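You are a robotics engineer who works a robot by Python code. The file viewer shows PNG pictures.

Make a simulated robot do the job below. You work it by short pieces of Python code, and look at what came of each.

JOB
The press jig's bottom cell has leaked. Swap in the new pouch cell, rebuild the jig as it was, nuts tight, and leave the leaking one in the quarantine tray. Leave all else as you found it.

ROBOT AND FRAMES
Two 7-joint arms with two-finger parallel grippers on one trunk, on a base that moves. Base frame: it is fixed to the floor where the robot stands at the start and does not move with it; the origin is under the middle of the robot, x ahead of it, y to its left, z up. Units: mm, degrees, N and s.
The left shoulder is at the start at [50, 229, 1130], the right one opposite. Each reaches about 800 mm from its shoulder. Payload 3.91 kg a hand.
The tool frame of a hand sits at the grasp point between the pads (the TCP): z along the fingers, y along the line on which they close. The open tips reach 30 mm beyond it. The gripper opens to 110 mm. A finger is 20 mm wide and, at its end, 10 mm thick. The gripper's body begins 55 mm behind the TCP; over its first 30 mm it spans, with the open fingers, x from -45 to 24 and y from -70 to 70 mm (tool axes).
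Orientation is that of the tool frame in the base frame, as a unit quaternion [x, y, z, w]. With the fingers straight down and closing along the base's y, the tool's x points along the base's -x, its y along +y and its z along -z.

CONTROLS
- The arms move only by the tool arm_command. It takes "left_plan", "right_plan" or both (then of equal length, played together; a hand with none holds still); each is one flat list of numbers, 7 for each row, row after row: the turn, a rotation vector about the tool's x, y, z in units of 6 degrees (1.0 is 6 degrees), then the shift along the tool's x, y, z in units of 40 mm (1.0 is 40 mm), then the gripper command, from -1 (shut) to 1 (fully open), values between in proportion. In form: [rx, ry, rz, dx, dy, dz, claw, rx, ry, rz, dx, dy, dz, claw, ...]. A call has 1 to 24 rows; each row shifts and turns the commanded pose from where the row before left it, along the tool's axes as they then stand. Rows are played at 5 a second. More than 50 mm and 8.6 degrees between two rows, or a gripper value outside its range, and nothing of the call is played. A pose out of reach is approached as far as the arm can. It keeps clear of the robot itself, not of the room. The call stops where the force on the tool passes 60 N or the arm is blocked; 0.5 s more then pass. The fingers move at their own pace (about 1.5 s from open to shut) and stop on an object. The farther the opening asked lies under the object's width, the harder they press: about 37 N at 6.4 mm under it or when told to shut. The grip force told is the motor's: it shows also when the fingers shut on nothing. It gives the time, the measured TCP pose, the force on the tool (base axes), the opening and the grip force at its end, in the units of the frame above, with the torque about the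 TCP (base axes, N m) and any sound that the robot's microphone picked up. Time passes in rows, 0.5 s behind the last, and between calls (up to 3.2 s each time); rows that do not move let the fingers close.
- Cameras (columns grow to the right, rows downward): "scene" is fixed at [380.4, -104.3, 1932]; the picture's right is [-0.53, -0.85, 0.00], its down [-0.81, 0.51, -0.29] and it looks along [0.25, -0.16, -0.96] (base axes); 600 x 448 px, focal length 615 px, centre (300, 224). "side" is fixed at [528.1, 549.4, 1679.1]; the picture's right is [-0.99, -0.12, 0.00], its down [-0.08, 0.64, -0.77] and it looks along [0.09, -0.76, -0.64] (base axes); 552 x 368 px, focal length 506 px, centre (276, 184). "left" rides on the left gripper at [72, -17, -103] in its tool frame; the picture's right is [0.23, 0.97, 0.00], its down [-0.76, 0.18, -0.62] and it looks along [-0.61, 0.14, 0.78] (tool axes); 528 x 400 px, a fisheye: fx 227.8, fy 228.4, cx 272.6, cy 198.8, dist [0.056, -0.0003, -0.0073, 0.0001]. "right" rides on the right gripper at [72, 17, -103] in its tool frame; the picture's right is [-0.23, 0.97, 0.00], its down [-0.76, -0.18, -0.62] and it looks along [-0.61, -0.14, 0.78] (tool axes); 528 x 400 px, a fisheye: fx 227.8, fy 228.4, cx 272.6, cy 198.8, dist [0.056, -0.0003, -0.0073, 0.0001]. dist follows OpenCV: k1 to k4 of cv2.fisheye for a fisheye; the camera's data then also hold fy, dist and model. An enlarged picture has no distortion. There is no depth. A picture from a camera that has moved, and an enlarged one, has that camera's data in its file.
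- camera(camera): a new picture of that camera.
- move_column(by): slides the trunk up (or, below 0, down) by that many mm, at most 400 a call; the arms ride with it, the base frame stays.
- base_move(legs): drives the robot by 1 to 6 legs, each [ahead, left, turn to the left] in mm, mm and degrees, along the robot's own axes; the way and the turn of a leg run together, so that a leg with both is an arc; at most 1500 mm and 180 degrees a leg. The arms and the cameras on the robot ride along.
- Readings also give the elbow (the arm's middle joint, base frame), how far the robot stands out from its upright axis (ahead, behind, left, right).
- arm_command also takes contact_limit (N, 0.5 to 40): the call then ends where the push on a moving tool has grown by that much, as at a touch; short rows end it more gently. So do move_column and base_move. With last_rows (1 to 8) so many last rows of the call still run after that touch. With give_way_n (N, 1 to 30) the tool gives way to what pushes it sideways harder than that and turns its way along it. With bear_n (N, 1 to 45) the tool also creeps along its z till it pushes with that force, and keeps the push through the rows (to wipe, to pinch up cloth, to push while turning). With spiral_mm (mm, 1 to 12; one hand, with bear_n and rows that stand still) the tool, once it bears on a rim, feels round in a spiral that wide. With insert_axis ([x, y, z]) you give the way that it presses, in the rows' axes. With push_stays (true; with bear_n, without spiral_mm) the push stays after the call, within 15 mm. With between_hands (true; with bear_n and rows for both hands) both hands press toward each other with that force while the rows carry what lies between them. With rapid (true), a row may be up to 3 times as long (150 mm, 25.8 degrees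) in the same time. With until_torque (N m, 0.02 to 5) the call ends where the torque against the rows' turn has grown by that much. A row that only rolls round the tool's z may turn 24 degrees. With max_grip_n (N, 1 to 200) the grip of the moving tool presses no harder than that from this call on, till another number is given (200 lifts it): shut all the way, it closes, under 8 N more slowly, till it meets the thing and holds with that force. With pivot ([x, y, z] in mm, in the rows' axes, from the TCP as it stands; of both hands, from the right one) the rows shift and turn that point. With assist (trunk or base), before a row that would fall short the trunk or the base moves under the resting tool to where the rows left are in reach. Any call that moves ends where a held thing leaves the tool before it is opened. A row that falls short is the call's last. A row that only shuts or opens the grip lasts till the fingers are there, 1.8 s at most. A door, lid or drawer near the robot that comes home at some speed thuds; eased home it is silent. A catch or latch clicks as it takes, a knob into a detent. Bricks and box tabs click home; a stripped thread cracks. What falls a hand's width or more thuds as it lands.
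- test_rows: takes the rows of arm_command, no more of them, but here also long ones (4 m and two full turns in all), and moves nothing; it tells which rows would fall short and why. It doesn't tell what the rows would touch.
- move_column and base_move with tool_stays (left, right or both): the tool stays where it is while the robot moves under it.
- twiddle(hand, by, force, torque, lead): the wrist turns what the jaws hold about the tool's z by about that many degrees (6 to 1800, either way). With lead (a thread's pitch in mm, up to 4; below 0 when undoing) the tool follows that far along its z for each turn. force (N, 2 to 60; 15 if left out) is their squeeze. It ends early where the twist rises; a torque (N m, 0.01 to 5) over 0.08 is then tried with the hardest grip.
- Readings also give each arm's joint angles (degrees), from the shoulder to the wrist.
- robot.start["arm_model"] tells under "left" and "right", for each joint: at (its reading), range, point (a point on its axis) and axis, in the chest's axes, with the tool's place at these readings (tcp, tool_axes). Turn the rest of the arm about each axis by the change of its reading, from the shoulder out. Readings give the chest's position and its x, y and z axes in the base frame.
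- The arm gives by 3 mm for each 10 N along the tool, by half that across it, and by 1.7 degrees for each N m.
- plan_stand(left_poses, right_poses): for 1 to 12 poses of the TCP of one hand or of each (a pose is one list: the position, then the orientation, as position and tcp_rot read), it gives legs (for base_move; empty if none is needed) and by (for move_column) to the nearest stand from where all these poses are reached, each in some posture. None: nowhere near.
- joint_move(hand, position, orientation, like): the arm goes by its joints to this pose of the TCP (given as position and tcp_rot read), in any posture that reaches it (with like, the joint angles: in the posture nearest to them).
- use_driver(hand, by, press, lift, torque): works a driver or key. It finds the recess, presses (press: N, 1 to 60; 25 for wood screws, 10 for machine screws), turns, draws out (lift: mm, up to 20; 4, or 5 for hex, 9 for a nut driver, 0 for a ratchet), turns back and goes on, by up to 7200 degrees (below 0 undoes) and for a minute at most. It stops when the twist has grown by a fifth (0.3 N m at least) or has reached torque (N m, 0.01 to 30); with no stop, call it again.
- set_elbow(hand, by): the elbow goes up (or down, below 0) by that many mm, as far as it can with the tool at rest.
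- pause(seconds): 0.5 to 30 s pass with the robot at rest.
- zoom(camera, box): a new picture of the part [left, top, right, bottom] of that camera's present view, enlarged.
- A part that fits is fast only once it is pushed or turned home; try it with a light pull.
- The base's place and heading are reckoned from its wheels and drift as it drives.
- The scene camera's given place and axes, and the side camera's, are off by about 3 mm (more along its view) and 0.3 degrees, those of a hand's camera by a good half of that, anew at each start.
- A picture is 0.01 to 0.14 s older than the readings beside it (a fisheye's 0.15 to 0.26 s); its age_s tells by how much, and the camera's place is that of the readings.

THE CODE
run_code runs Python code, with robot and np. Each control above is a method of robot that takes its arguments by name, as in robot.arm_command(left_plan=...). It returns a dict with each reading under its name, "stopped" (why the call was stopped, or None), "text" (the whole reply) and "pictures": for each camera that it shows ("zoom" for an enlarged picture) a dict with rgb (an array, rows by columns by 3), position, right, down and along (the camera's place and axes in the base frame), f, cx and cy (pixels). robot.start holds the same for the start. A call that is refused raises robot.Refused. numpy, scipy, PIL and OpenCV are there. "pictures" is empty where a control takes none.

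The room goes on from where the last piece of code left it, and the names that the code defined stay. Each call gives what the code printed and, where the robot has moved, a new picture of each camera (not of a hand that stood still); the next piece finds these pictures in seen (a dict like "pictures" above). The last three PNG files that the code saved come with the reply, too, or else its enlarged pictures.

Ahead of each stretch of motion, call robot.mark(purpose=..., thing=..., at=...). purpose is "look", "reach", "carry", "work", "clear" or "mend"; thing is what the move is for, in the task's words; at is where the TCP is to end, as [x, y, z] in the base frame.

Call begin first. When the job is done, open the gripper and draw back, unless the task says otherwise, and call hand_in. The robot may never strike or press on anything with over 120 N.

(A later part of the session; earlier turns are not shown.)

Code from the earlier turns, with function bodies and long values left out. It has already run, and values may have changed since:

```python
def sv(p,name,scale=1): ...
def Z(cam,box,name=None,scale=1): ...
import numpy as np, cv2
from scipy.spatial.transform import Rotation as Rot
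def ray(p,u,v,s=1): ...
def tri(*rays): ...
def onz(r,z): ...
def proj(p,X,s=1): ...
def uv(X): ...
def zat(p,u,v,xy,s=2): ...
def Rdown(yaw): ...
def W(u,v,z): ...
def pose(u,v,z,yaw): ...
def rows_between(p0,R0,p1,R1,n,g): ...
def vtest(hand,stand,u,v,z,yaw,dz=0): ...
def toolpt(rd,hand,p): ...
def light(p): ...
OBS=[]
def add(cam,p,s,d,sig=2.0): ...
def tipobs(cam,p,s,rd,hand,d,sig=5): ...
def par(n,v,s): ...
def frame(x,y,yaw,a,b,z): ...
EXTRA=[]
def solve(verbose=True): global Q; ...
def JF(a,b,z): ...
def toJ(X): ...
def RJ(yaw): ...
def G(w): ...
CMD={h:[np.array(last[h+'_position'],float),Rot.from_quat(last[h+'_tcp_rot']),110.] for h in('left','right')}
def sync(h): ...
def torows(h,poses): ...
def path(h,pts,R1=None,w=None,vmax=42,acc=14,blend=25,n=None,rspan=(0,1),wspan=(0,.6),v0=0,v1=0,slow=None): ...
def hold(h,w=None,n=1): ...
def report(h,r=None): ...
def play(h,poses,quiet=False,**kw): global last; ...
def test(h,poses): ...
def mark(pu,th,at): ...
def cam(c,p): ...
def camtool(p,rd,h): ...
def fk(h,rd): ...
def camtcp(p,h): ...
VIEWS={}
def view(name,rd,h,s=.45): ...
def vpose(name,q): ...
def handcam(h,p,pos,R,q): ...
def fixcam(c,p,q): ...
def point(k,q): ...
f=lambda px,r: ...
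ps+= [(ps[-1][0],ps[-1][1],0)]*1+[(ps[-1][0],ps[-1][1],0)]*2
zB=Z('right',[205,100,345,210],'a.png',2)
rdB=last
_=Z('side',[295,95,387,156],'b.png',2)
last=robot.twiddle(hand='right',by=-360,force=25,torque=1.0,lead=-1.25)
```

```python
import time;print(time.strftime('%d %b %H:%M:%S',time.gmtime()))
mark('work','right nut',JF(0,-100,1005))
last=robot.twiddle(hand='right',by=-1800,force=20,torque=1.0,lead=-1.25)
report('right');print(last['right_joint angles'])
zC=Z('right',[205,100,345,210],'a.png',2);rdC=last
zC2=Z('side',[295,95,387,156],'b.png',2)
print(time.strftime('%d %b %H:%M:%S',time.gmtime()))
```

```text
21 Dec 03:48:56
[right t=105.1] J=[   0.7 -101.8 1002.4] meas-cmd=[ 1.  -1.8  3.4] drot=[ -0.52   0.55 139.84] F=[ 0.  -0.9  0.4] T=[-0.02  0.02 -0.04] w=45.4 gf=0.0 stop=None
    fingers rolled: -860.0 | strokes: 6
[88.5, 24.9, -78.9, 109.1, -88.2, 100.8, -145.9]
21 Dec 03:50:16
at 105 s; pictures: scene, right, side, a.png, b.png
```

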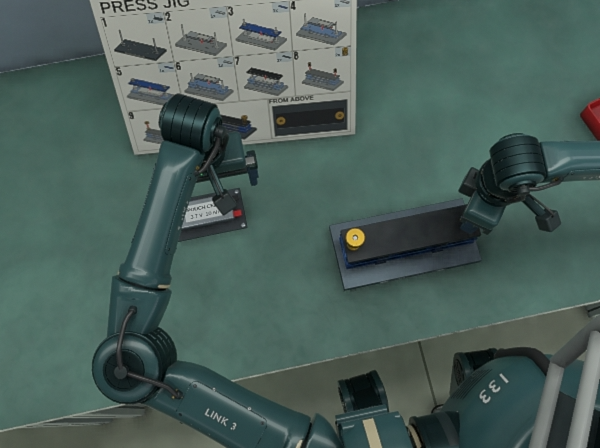

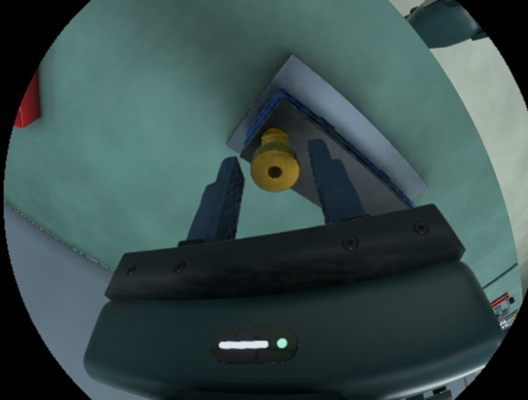

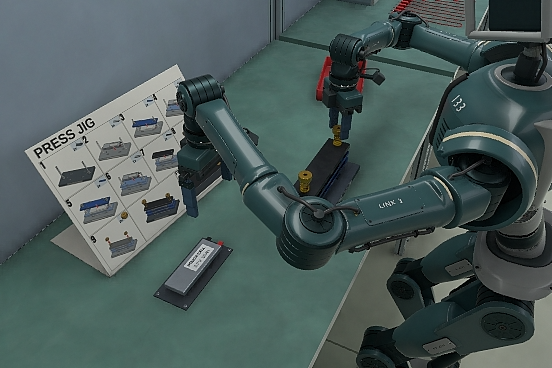

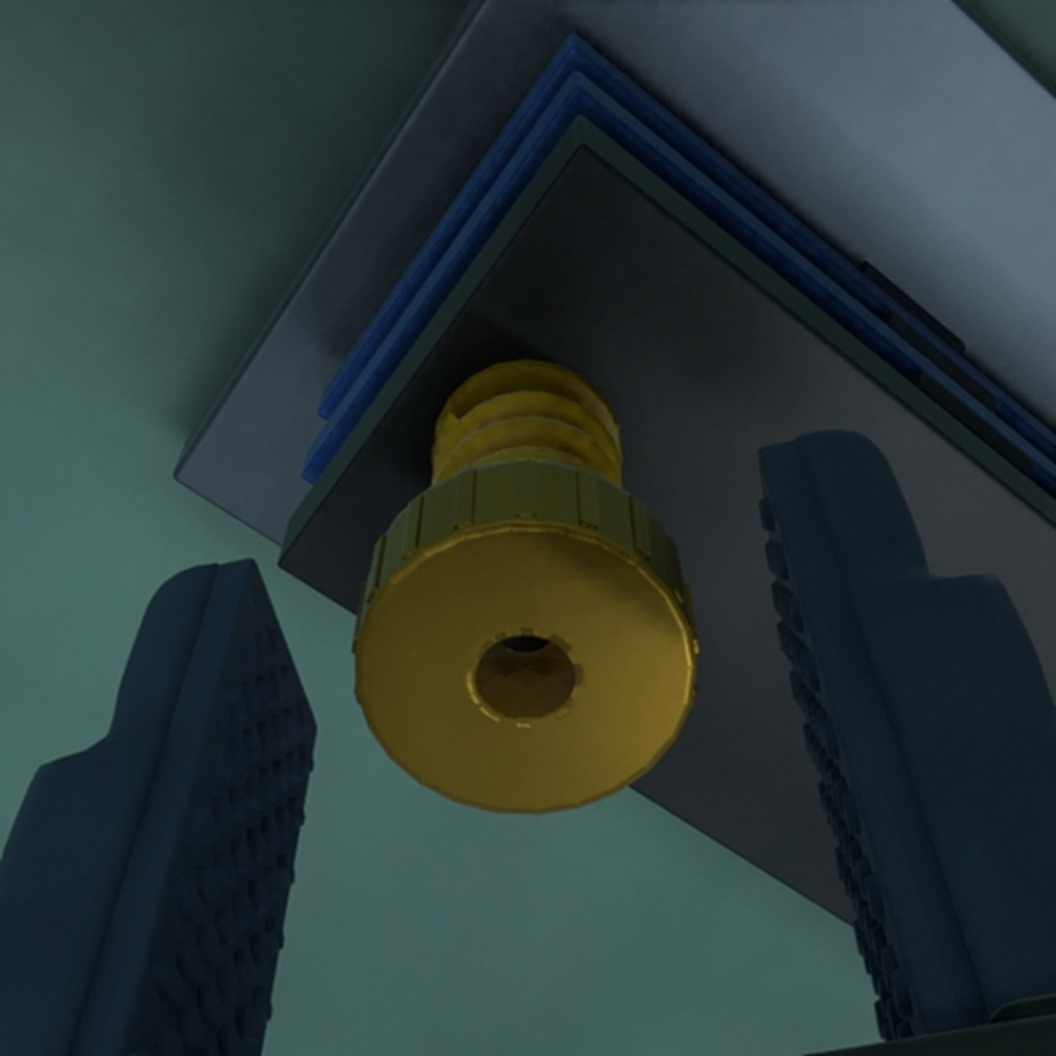

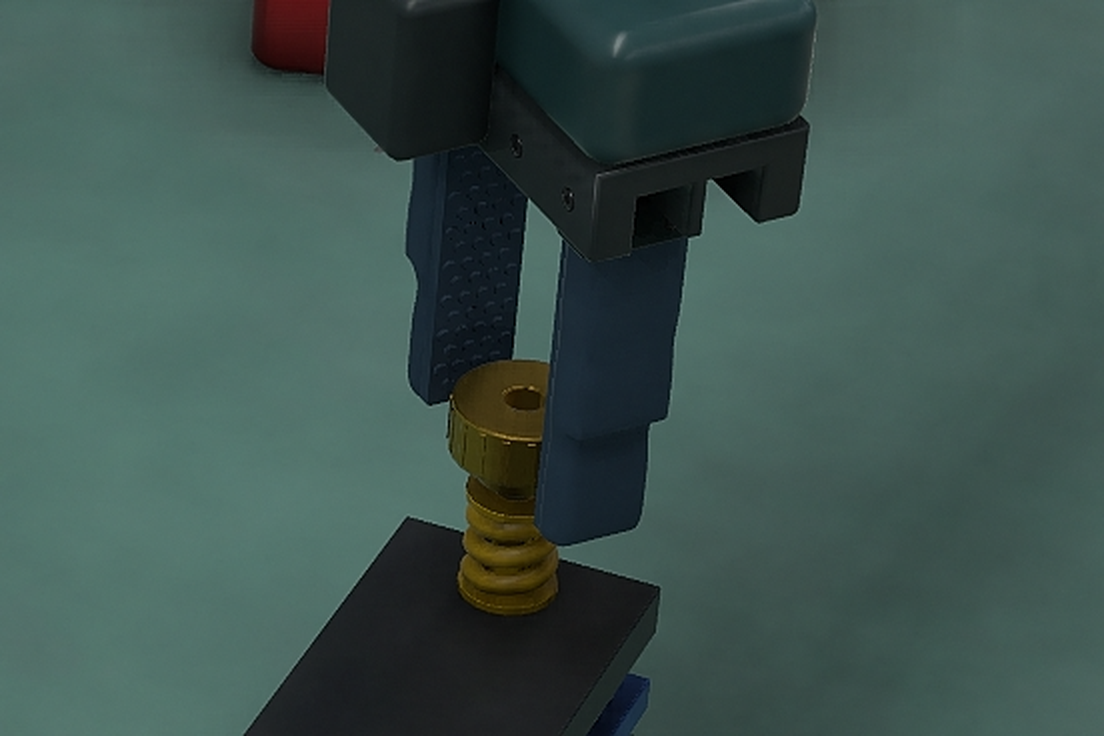

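```python
view('C',rdC,'right',.5)
add('C',zC,2,{'nutR':(525,677)},1e3)
add('C',zC,2,{'baseFR':(175,476),'topFR':(279,565),'topNR':(584,143)},2)
add('C',zC,2,{('vt','C',1,-1):(252,558),('vt','C',1,1):(757,448),('vt','C',-1,-1):(317,727)},3)
mark('work','right nut',JF(0,-100,1008))
last=robot.twiddle(hand='right',by=-1800,force=20,torque=1.0,lead=-1.25)
report('right');print(last['right_joint angles'])
zC=Z('right',[205,100,345,210],'a.png',1);rdC=last
zC2=Z('side',[295,95,387,156],'b.png',2)
```

```text
[right t=184.5] J=[   0.  -100.8 1006.4] meas-cmd=[ 0.4 -0.8  7.4] drot=[-0.57 -0.18 54.24] F=[ 0.5 -0.7 -0.2] T=[ 0.03  0.   -0.01] w=45.5 gf=0.2 stop=None
    fingers rolled: -814.0 | strokes: 7
[87.9, 24.9, -79.3, 109.4, -89.0, 100.3, -60.2]
at 185 s; pictures: scene, right, side, a.png, b.png
```

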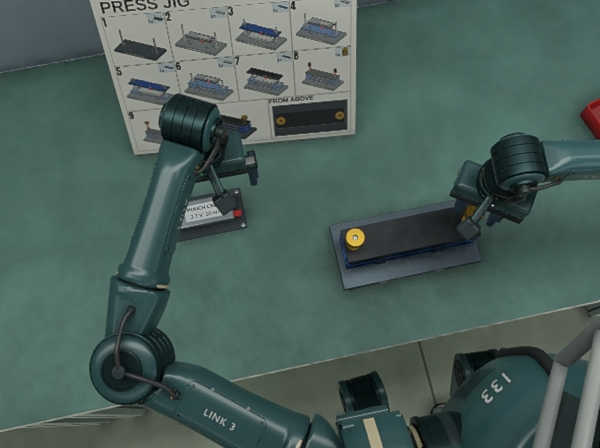

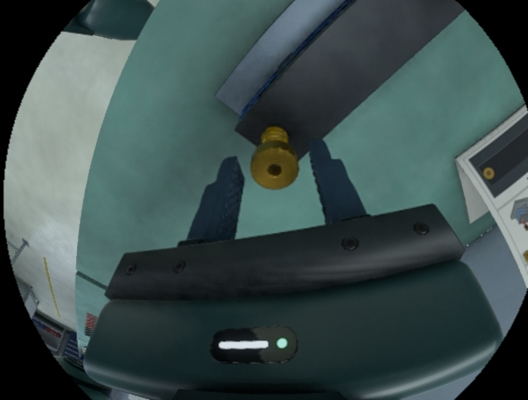

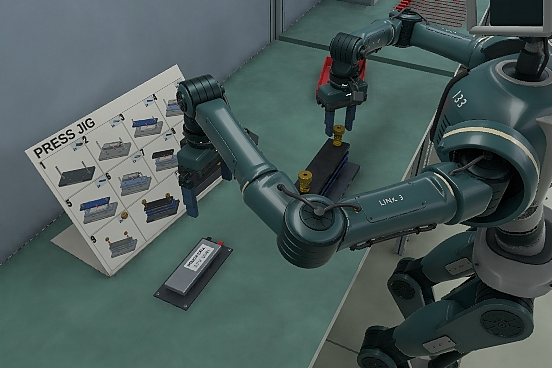

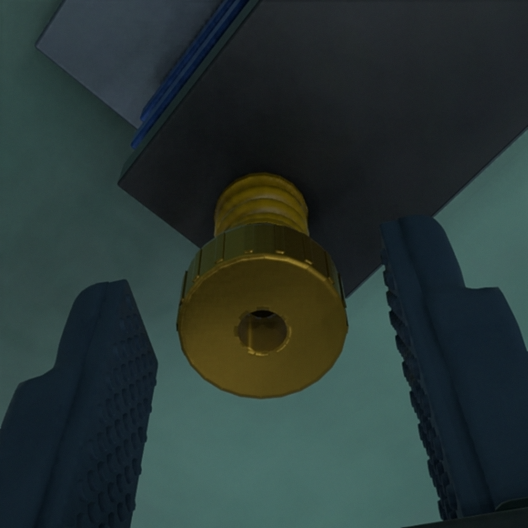

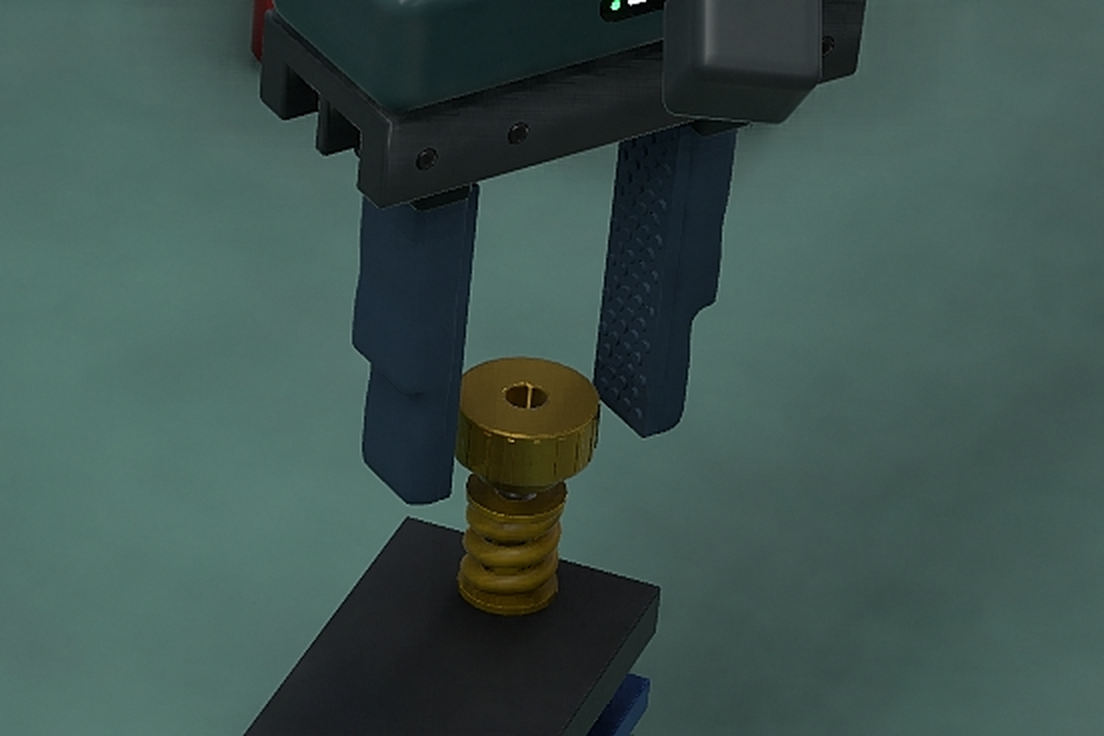

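```python
print(last['text'])
sync('right');CMD['right'][2]=45
p0=CMD['right'][0].copy()
mark('reach','right nut',p0)
play('right',hold('right',0,2),max_grip_n=15)
sync('right')
mark('carry','right nut',p0+[0,0,18])
play('right',path('right',[CMD['right'][0]+[0,0,18]],vmax=5,acc=3),contact_limit=6)
zD=Z('right',[205,100,345,210],'a.png',2);rdD=last
zD2=Z('side',[295,95,387,156],'b.png',2)
```

```text
clock: 184.5
left_position: [741.3, -164.7, 1065.9]
left_tcp_rot: [0.175, 0.985, 0.0, 0.001]
left_force: [-0.1, 0.5, -0.2]
left_mean force: [-0.07, 0.12, -0.12]
left_ft_torque: [-0.01, 0.02, 0.0]
left_gripper_width: 109.9
left_grip_force: 0.1
left_joint angles: [94.3, 56.3, -77.3, 85.3, -88.9, 106.4, -150.6]
left_elbow: [538.4, 39.5, 1169.1]
right_position: [498.6, -506.9, 1006.4]
right_tcp_rot: [0.467, 0.884, -0.003, 0.004]
right_force: [0.2, -0.8, -0.2]
right_mean force: [0.28, -0.15, -0.24]
right_ft_torque: [0.03, -0.01, -0.01]
right_gripper_width: 45.5
right_grip_force: 0.2
right_joint angles: [87.9, 24.9, -79.3, 109.4, -89.0, 100.3, -60.2]
right_elbow: [351.1, -760.8, 1145.8]
trunk travel left (down, up): [-370.0, 133.0]
robot x, y, heading: [151.9, -324.9, -20.2]
stands out: [544.0, 295.0, 541.0, 401.0]
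chest position: [152.6, -323.6, 1151.4]
chest axes: [[0.9381, -0.3463, 0.0], [0.3463, 0.9381, 0.0], [0.0, 0.0, 1.0]]
fingers rolled: -814.0
strokes: 7
[right t=186.1] J=[  -0.  -100.7 1006.4] meas-cmd=[-0.   0.1  0. ] drot=[0. 0. 0.] F=[-0.1 -0.3  0.3] T=[0.01 0.   0.  ] w=28.8 gf=12.6 stop=None
    right joints allow a turn about the tool's z of: [230.0, -110.0]
[right t=187.6] J=[  -0.3 -100.9 1023.6] meas-cmd=[-0.2 -0.2 -0.8] drot=[ 0.  0. -0.] F=[ 0.1  0.  -0.5] T=[-0.01 -0.   -0.03] w=28.8 gf=12.6 stop=None
    right joints allow a turn about the tool's z of: [230.0, -110.0]
at 188 s; pictures: scene, right, side, a.png, b.png
```

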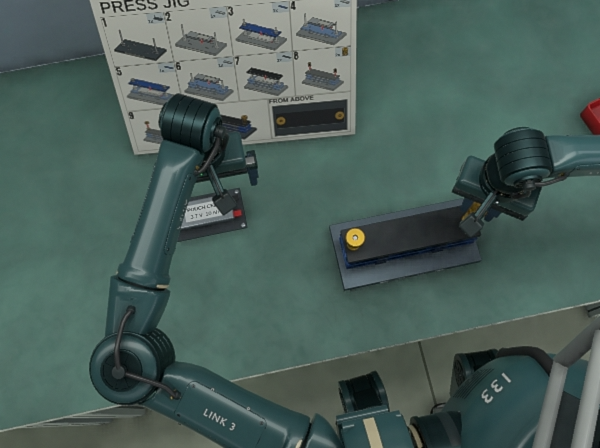

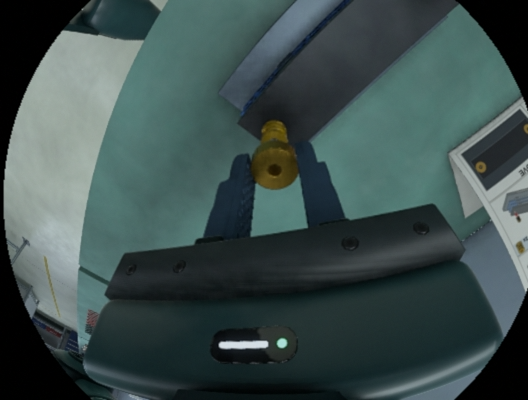

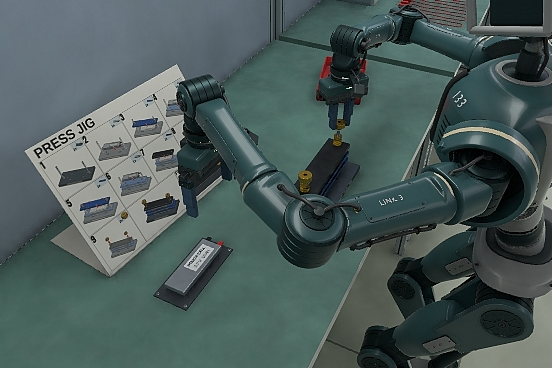

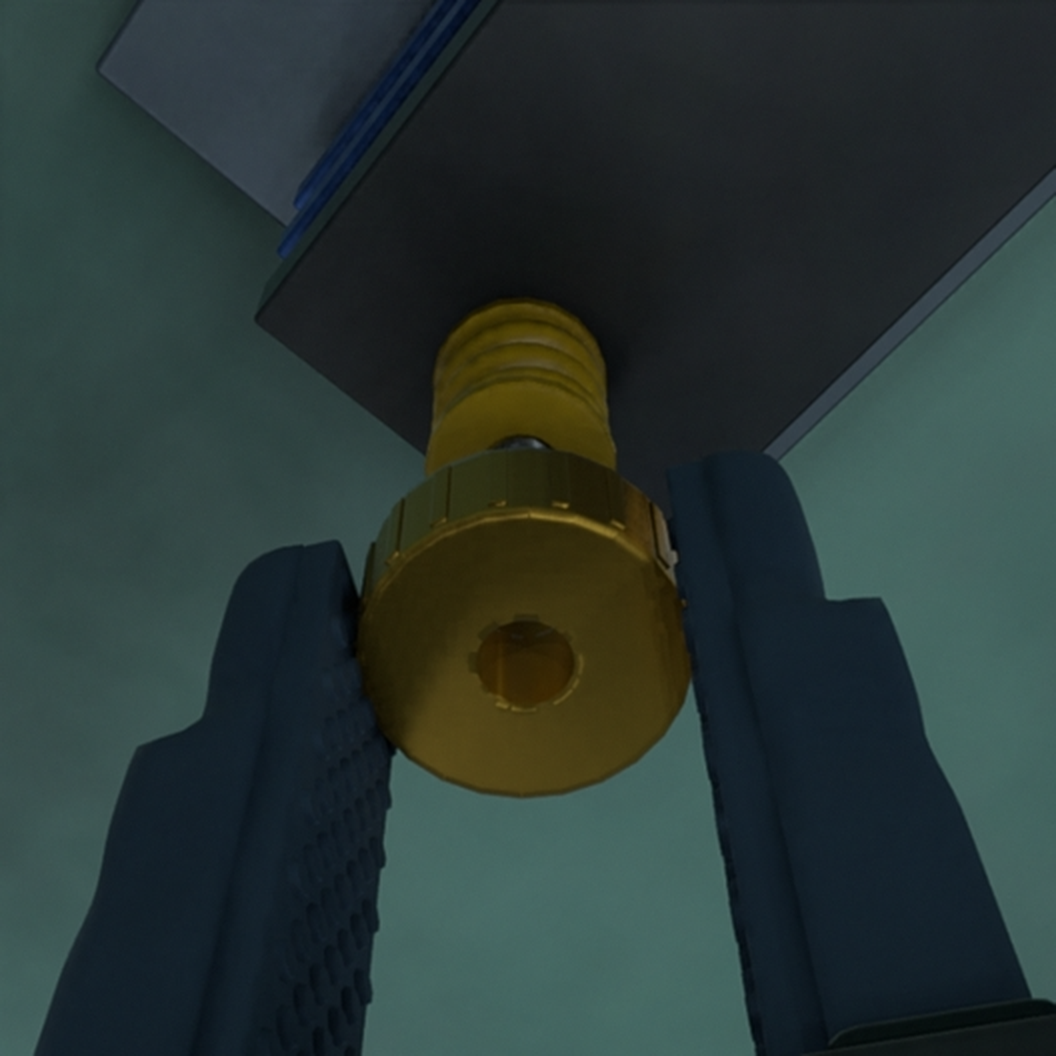

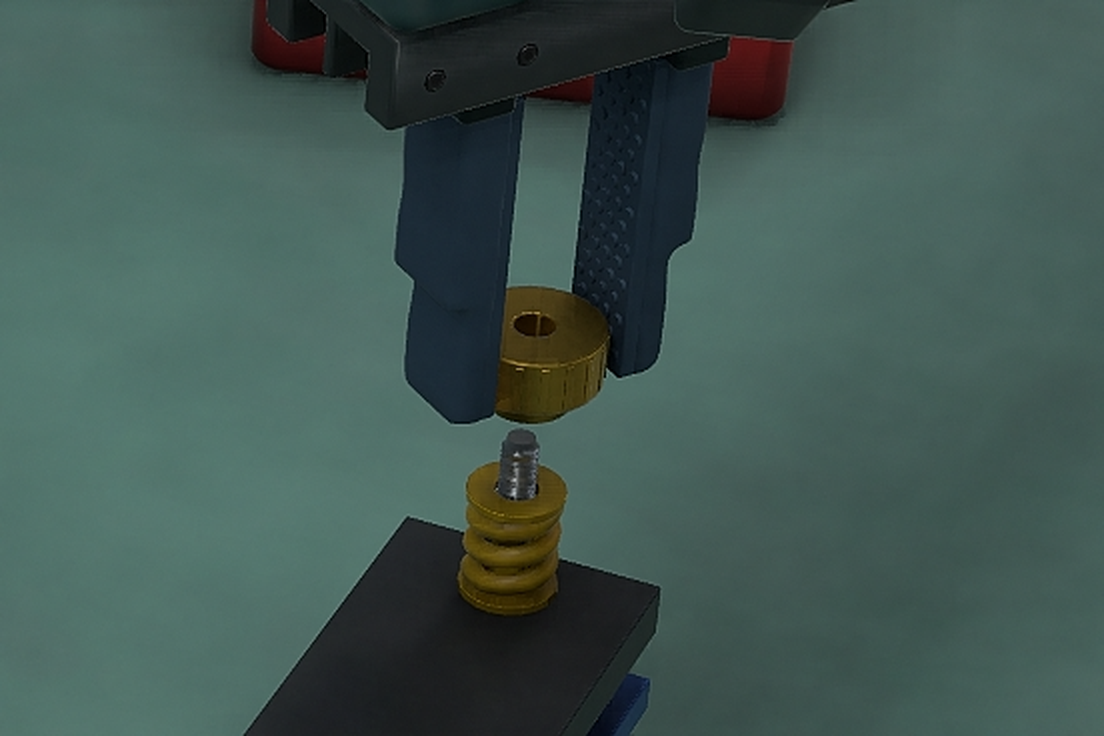

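```python
view('D',rdD,'right',.5)
add('D',zD,2,{'baseNR':(98,68),'topNR':(255,319)},2)
add('D',zD,2,{('vt','D',1,-1):(338,540),('vt','D',1,1):(666,468)},3)
solve(False)
print('nuts',toJ(point('nutR',Q)),toJ(point('nutL',Q)),Q['zb'],Q['jyaw'])
ct=cam('side',zD2);print('rod top z',zat(ct,520,438,point('nutR',Q)))
sync('right')
ps=path('right',[JF(0,-100.8,1034),JF(110,-100,1034),JF(110,-100,906)],RJ(-90),blend=[15,60],vmax=35,acc=10,rspan=(0.1,.85))
print(len(ps),test('right',ps))
mark('carry','right nut',JF(110,-100,897))
play('right',ps)
play('right',path('right',[JF(110,-100,892)],vmax=2,acc=2),contact_limit=3)
zE=Z('right',[205,100,345,210],'a.png',1);rdE=last
```

```text
nuts [   0.7  -101.25  982.54] [  0.22  99.32 982.54] 874.9555260412442 -19.800478668053756
rod top z 977.2684465439315
14 every row is in reach
[right t=190.8] J=[109.7 -98.9 906.6] meas-cmd=[-0.3  1.1  0.6] drot=[-0.07 -0.09  0.31] F=[-0.1 -0.1 -0.4] T=[-0.03  0.01 -0.01] w=28.8 gf=12.5 stop=None
    right joints allow a turn about the tool's z of: [200.0, -140.0]
[right t=192.9] J=[110.5 -98.7 895.9] meas-cmd=[0.5 1.3 3.9] drot=[-0.   -0.    0.31] F=[-0.6 -0.7 -0.4] T=[0.02 0.05 0.01] w=28.8 gf=12.1 stop=stopped in row 8 (right hand): the force on the tool changed by as much as was asked; the commanded pose now lies on the row's line, as far along as the tool got
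    right joints allow a turn about the tool's z of: [200.0, -140.0] | stopped in row 8 (right hand): the force on the tool changed by as much as was asked; the commanded pose now lies on the row's line, as far along as the tool got
at 193 s; pictures: scene, right, side, a.png
```

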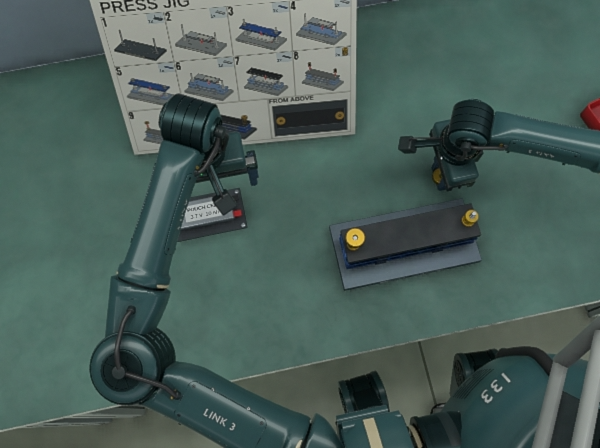

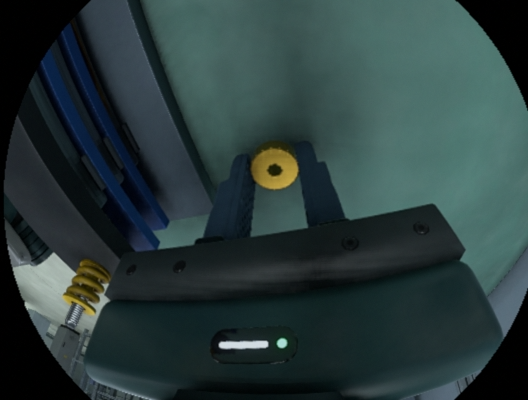

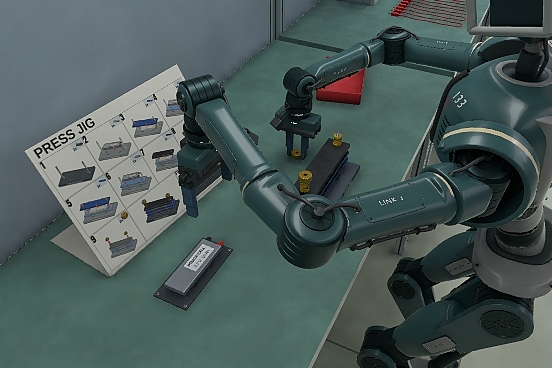

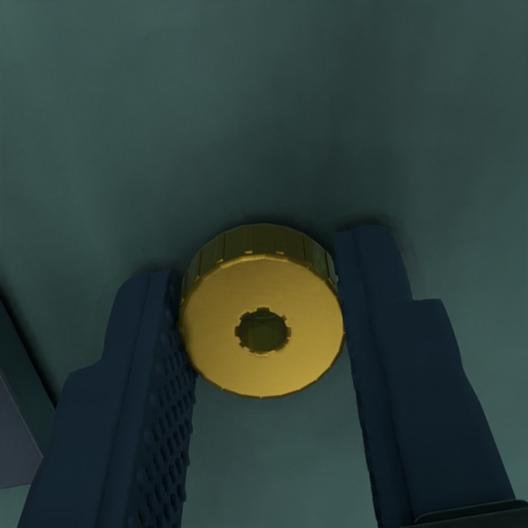

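```python
PARK={'nutR':toJ(last['right_position'])}
CMD['right'][0][2]=last['right_position'][2]
mark('clear','right nut',JF(110,-100,940))
ps=hold('right',44,1);CMD['right'][2]=44
ps2=path('right',[JF(110,-100,1045),JF(0.2,98.5,1045),JF(0.2,98.5,1020)],RJ(-150),blend=[80,22],vmax=42,acc=12,rspan=(.2,.95))
print(len(ps2),test('right',ps+ps2))
play('right',ps+ps2[:3],quiet=True) if False else None
mark('reach','left nut',JF(0.2,99,999))
play('right',ps+ps2);print(last['right_joint angles'])
zF=Z('right',[205,90,345,200],'a.png',2);rdF=last
zF2=Z('side',[262,140,354,201],'b.png',2)
```

```text
16 every row is in reach
[right t=196.9] J=[   0.3   99.6 1019.5] meas-cmd=[ 0.1  1.1 -0.5] drot=[ 0.05 -0.1   0.26] F=[1.1 0.2 1.1] T=[ 0.01 -0.02  0.02] w=43.7 gf=0.2 stop=None
    right joints allow a turn about the tool's z of: [120.0, -220.0]
[95.3, -11.5, -84.7, 74.4, -86.2, 95.5, 55.9]
at 197 s; pictures: scene, right, side, a.png, b.png
```

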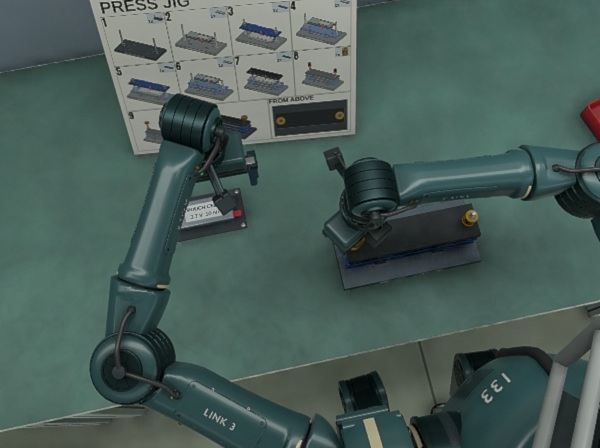

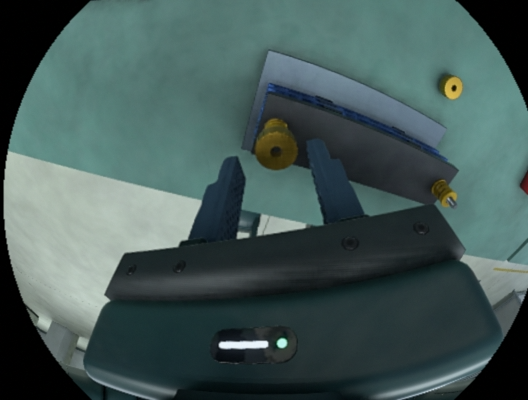

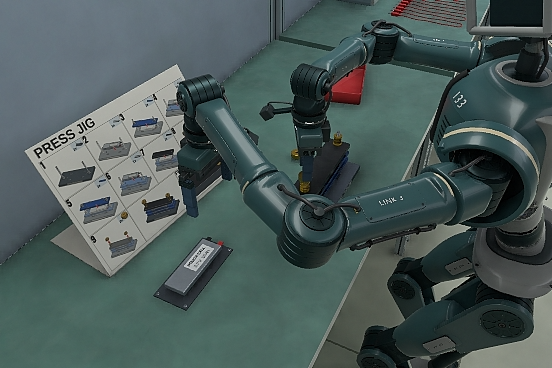

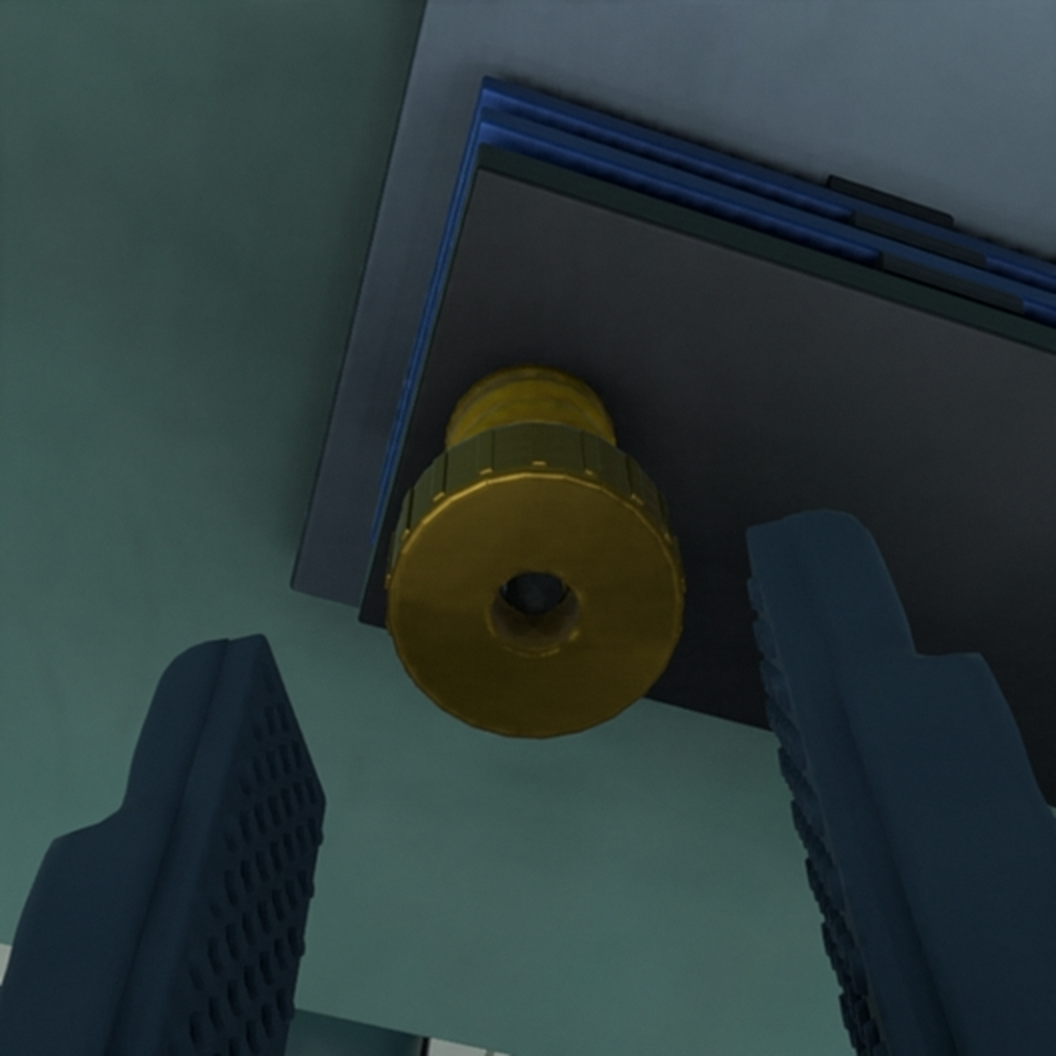

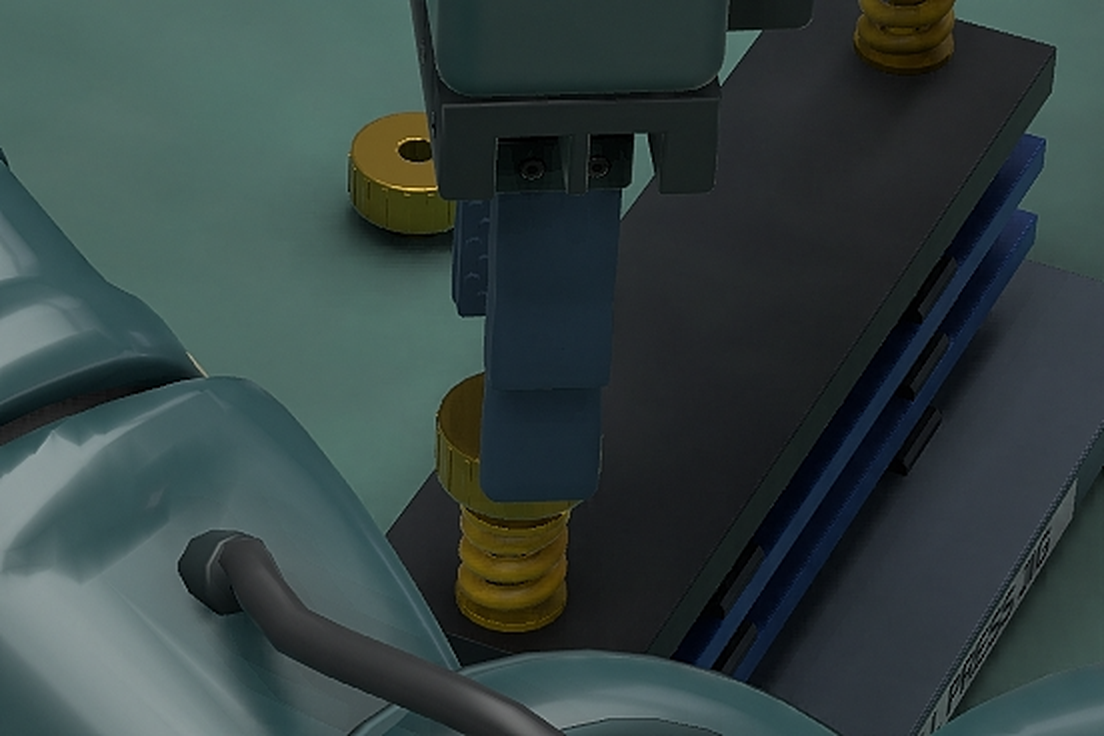

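```python
view('F',rdF,'right',.7)
add('F',zF,2,{'nutL':(535,614),'baseNL':(292,589),'topNL':(359,622),'topFL':(479,168)},2)
add('F',zF,2,{('vt','F',1,-1):(265,633),('vt','F',1,1):(746,529),('vt','F',-1,-1):(326,801)},3)
add('C',OBS[[i for i,o in enumerate(OBS) if o[0]=='C'][0]][1],2,{('j',0,-100.2,107.5+4.2):(525,677)},2.5)
EXTRA.append(lambda q:(q['zb']-874.8)/.6)
solve(False)
def intool(h,p,px,s,depth):
    c=handcam(h,p,np.zeros(3),Rot.identity(),Q);o,d=ray(c,*px,s);return o+d*(depth-o[2])/d[2]
print('F',toJ(vpose('F',Q)[0]),'nuts',toJ(point('nutR',Q)),toJ(point('nutL',Q)),Q['zb'],Q['jyaw'])
print('nut in tool',intool('right',zF,(535,614),2,1019.5-982.5),'held nut',intool('right',zD,(525,663),2,1006.4-987.5),'B',intool('right',zB,(522,664),2,998.6-982.5),'C',intool('right',zB,(525,677),2,1002.4-986.7))
print([round(Q[f'right_t{i}'],2) for i in range(3)],[round(Q[f'right_r{i}'],2) for i in range(3)],Q['tipz'],Q['tipy'])
```

```text
F [  -0.97   99.79 1021.1 ] nuts [   0.87 -101.49  982.03] [  0.62  99.05 982.03] 874.684130517603 -19.86503176782128
nut in tool [ 2.16  1.72 37.  ] held nut [-0.59 -0.05 18.9 ] B [ 1.05  0.04 16.1 ] C [-0.06  0.05 15.7 ]
[np.float64(-0.42), np.float64(-1.03), np.float64(1.29)] [np.float64(-0.07), np.float64(-0.29), np.float64(0.1)] 29.80686038547693 0.75726140072986
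at 197 s; pictures: none, as the robot has not moved
```

```python
def dJ(a,b,z): return JF(a,b,z)-JF(0,0,0)
tgt=CMD['right'][0]+dJ(1.6,-.75,-22.6)
ps=path('right',[tgt],w=38,wspan=(0,1),acc=8)
ps+=[(ps[-1][0],ps[-1][1],0)]*2
mark('reach','left nut',tgt)
play('right',ps,max_grip_n=200)
zG=Z('right',[205,100,345,210],'a.png',2);rdG=last
```

```text
[right t=198.7] J=[  0.6  98.6 996.7] meas-cmd=[-1.2  0.9 -0.7] drot=[ 0.26 -0.01  0.15] F=[-0.9  3.   0. ] T=[0.01 0.01 0.03] w=28.8 gf=37.3 stop=None
    right joints allow a turn about the tool's z of: [120.0, -220.0]
at 199 s; pictures: scene, right, side, a.png
```

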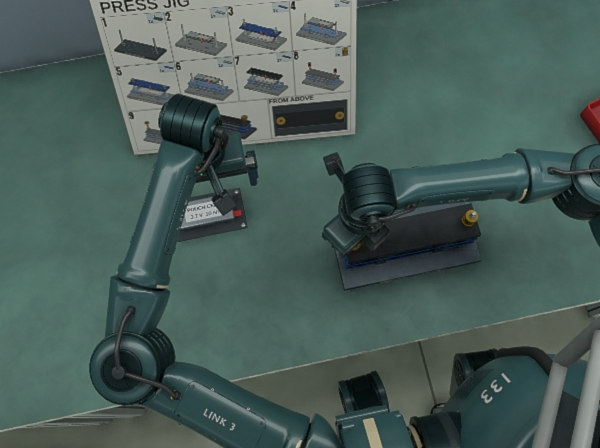

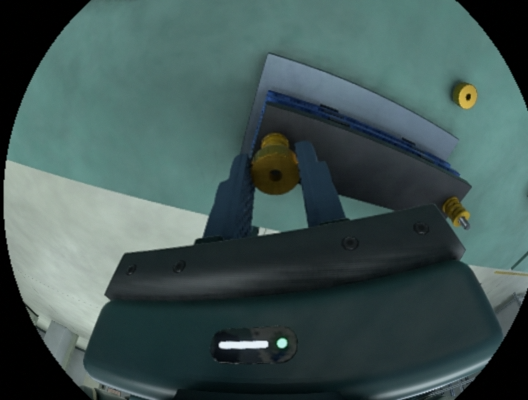

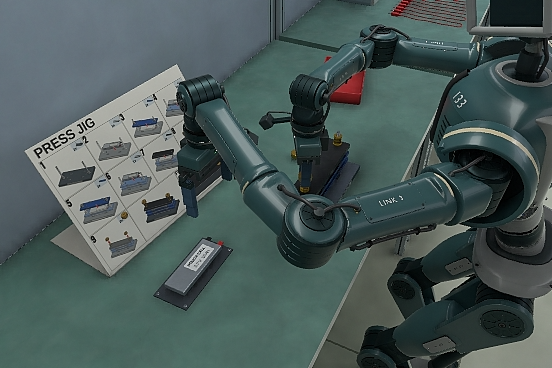

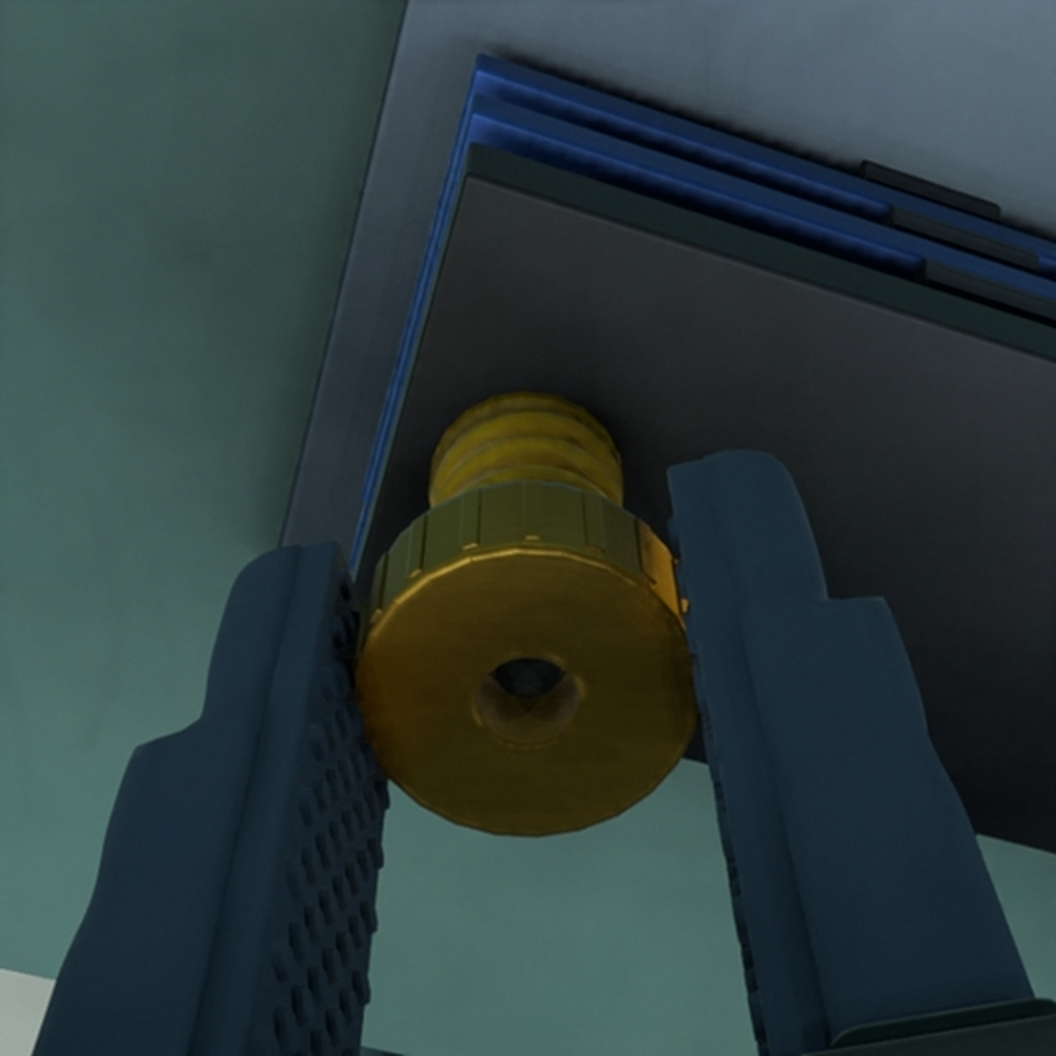

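```python
view('G',rdG,'right',.7)
add('G',zG,2,{'nutL':(529,701),'topFL':(467,177)},2)
add('G',zG,2,{('vt','G',1,-1):(338,540),('vt','G',1,1):(666,467)},3)
zG2=Z('right',[225,40,325,140],'a.png',2)
zG3=Z('right',[400,110,500,240],'b.png',2)
solve(False)
print('G',toJ(vpose('G',Q)[0]),'nuts',toJ(point('nutR',Q)),toJ(point('nutL',Q)))
for d in (12,13,14,15,16): print(intool('right',zG,(529,701),2,d))
for k in ['baseFL','topFL']: print(k,proj(cam('G',zG2),point(k,Q),2))
for k in ['baseFR','topFR']: print(k,proj(cam('G',zG3),point(k,Q),2))
```

```text
G [  1.58  99.48 996.22] nuts [   0.76 -101.51  982.12] [  0.36  98.82 982.12]
[-0.14  0.35 12.  ]
[-0.77  0.21 13.  ]
[-1.4   0.07 14.  ]
[-2.03 -0.06 15.  ]
[-2.66 -0.2  16.  ]
baseFL [461.45 188.06]
topFL [454.52 734.08]
baseFR [503.46 337.5 ]
topFR [604.27 642.97]
at 199 s; pictures: a.png, b.png
```

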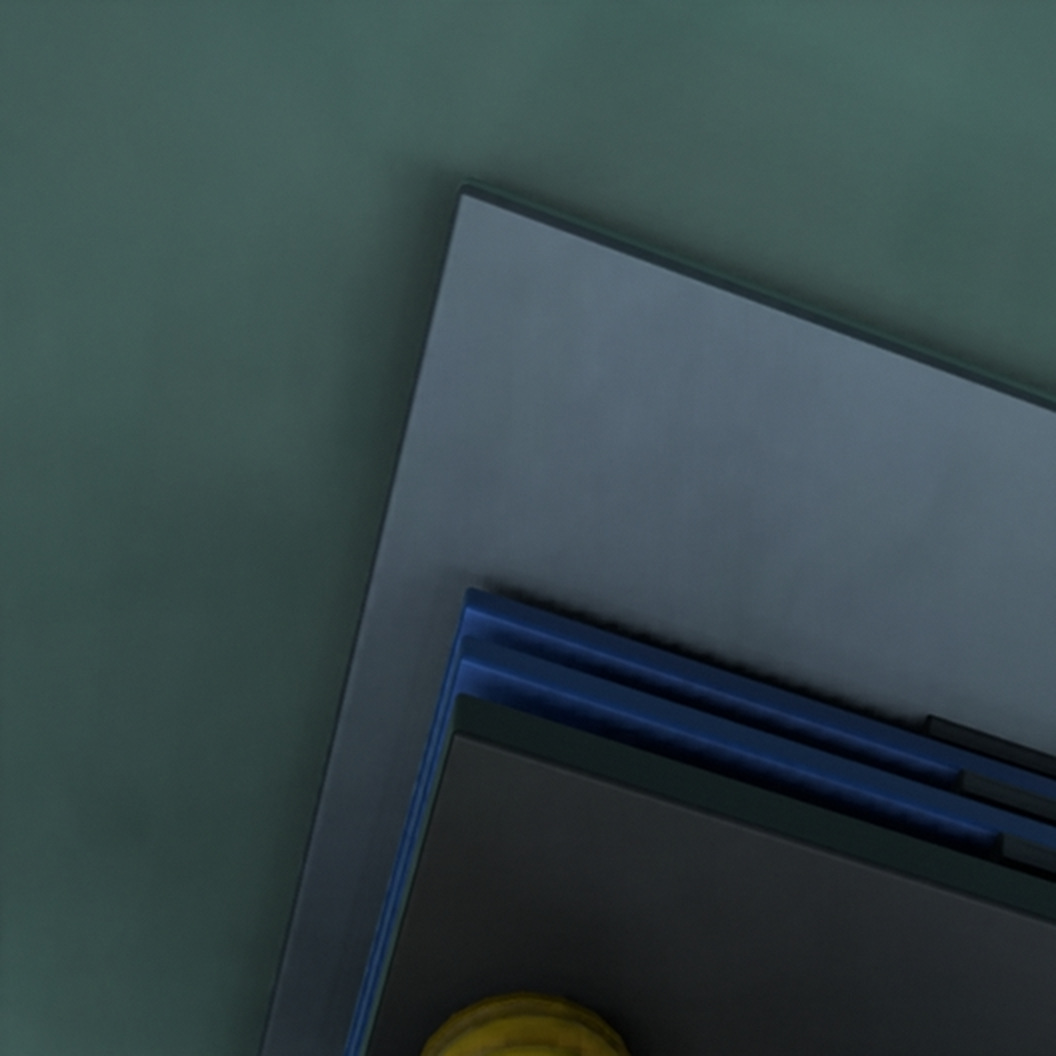

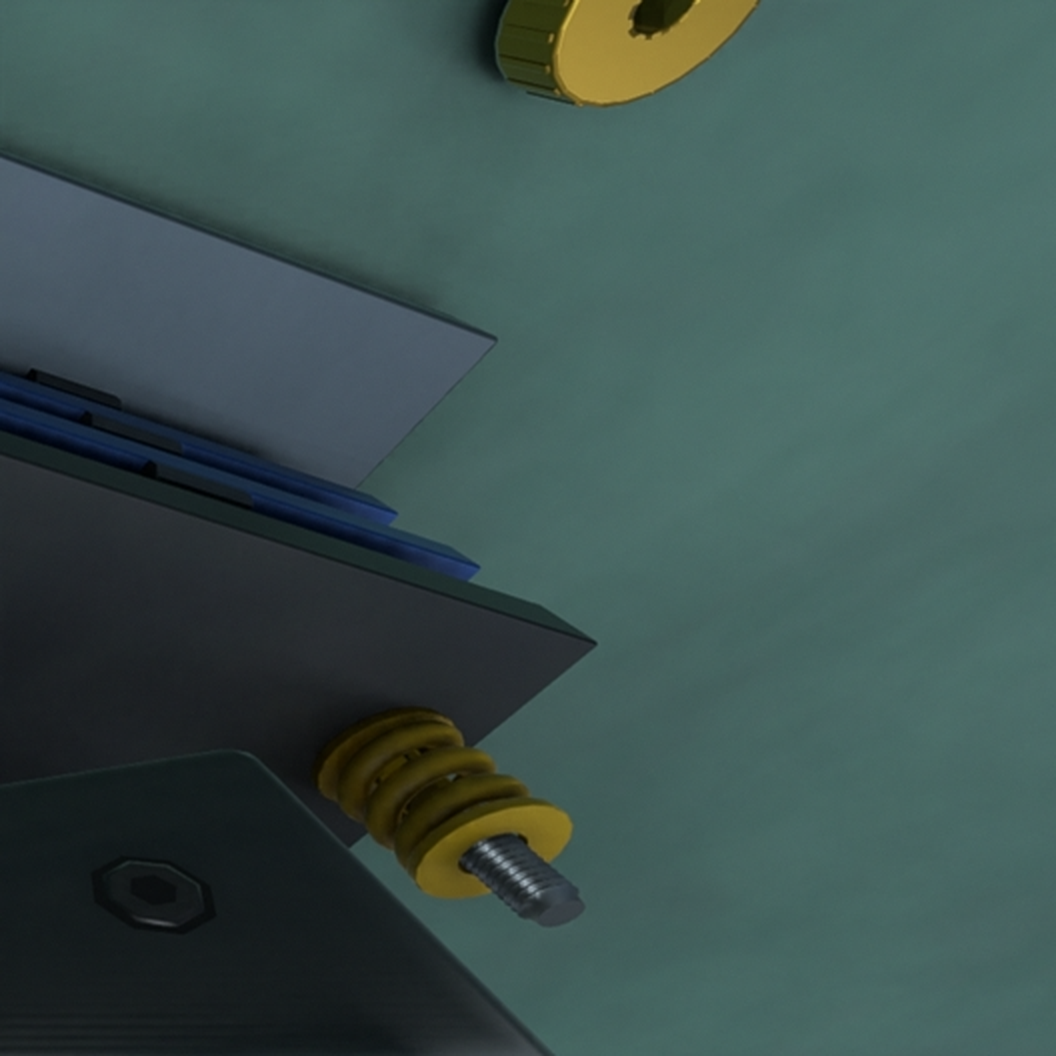

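```python
add('G',zG2,2,{'baseFL':(461,193),'topFL':(453,734)},2)
add('G',zG3,2,{'baseFR':(497,340),'topFR':(597,644)},2)
solve(True)
for v in 'ABCDFG': print(v,toJ(vpose(v,Q)[0]),toJ(VIEWS[v][0]))
print('nuts',toJ(point('nutR',Q)),toJ(point('nutL',Q)))
```

```text
cost 68.9 n 226
scene_t0=0.09±2.72, scene_r0=0.18±0.11, scene_t1=-0.70±2.73, scene_r1=-0.28±0.12, scene_t2=-4.69±1.70, scene_r2=-0.12±0.18, side_t0=-0.39±2.87, side_r0=0.00±0.12, side_t1=0.39±2.61, side_r1=0.06±0.16, side_t2=0.40±3.21, side_r2=0.01±0.16, left_t0=0.92±0.51, left_r0=0.13±0.18, left_t1=2.48±0.56, left_r1=-0.16±0.18, left_t2=0.10±0.65, left_r2=-0.10±0.11, right_t0=-0.37±0.30, right_r0=-0.04±0.09, right_t1=-1.15±0.21, right_r1=-0.24±0.07, right_t2=1.23±0.56, right_r2=0.09±0.06, ox=1.29±3.01, oy=0.09±3.00, oyaw=0.29±0.20, jx=533.06±0.24, jy=-413.54±0.24, jyaw=-19.84±0.07, zb=874.74±0.48, htop=64.31±0.27, hnut=107.43±0.36, bL=124.67±0.20, bW=59.38±0.14, tL=114.91±0.17, tW=28.58±0.09, rod=100.10±0.17, cx=777.79±0.67, cy=-118.57±0.59, cyaw=-19.82±0.11, zc=886.01±1.05, lv0=15.11±0.32, lv1=-55.00±0.10, lw=15.07±0.14, su=33.05±0.16, sv=83.12±0.22, sv0=-0.02±0.29, sz=-21.70±0.43, ru1=-9.87±0.40, ru2=-19.80±0.39, rv=-84.15±0.31, rz=-5.82±0.72, tipz=29.90±0.50, tipy=0.79±0.10, tipx=9.71±0.07, Vl0_t0=-0.30±0.45, Vl0_r0=-0.03±0.08, Vl0_t1=-0.40±0.44, Vl0_r1=0.02±0.08, Vl0_t2=-0.20±0.47, Vl0_r2=-0.03±0.08, Vr0_t0=0.32±0.46, Vr0_r0=-0.01±0.07, Vr0_t1=-0.36±0.45, Vr0_r1=-0.01±0.08, Vr0_t2=0.01±0.46, Vr0_r2=-0.07±0.07, VA_t0=-0.20±0.27, VA_r0=-0.04±0.07, VA_t1=-0.24±0.29, VA_r1=-0.00±0.07, VA_t2=-0.40±0.35, VA_r2=0.01±0.07, VB_t0=-0.27±0.30, VB_r0=0.02±0.07, VB_t1=-0.23±0.34, VB_r1=-0.00±0.07, VB_t2=0.33±0.45, VB_r2=-0.02±0.07, VC_t0=0.12±0.32, VC_r0=-0.01±0.07, VC_t1=0.19±0.29, VC_r1=-0.01±0.07, VC_t2=-0.14±0.42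, VC_r2=0.01±0.08, VD_t0=0.26±0.30, VD_r0=0.02±0.08, VD_t1=0.53±0.33, VD_r1=-0.01±0.08, VD_t2=-0.21±0.47, VD_r2=-0.00±0.08, VF_t0=-1.41±0.39, VF_r0=0.03±0.07, VF_t1=0.52±0.33, VF_r1=0.02±0.07, VF_t2=1.77±0.55, VF_r2=-0.02±0.08, VG_t0=1.39±0.36, VG_r0=-0.03±0.07, VG_t1=0.36±0.32, VG_r1=-0.03±0.07, VG_t2=-0.11±0.42, VG_r2=0.03±0.06
A [   1.06 -101.12 1030.2 ] [   1.17 -100.83 1030.6 ]
B [   0.77 -102.28  998.53] [   0.95 -101.98  998.2 ]
C [   0.7  -101.54 1002.26] [   0.66 -101.76 1002.4 ]
D [  -0.22 -100.35 1023.39] [  -0.28 -100.93 1023.6 ]
F [  -1.22   99.58 1021.27] [   0.28   99.58 1019.5 ]
G [  1.8   99.45 996.59] [  0.62  98.64 996.7 ]
nuts [   0.72 -101.42  982.18] [  0.39  98.79 982.18]
at 199 s; pictures: none, as the robot has not moved
```

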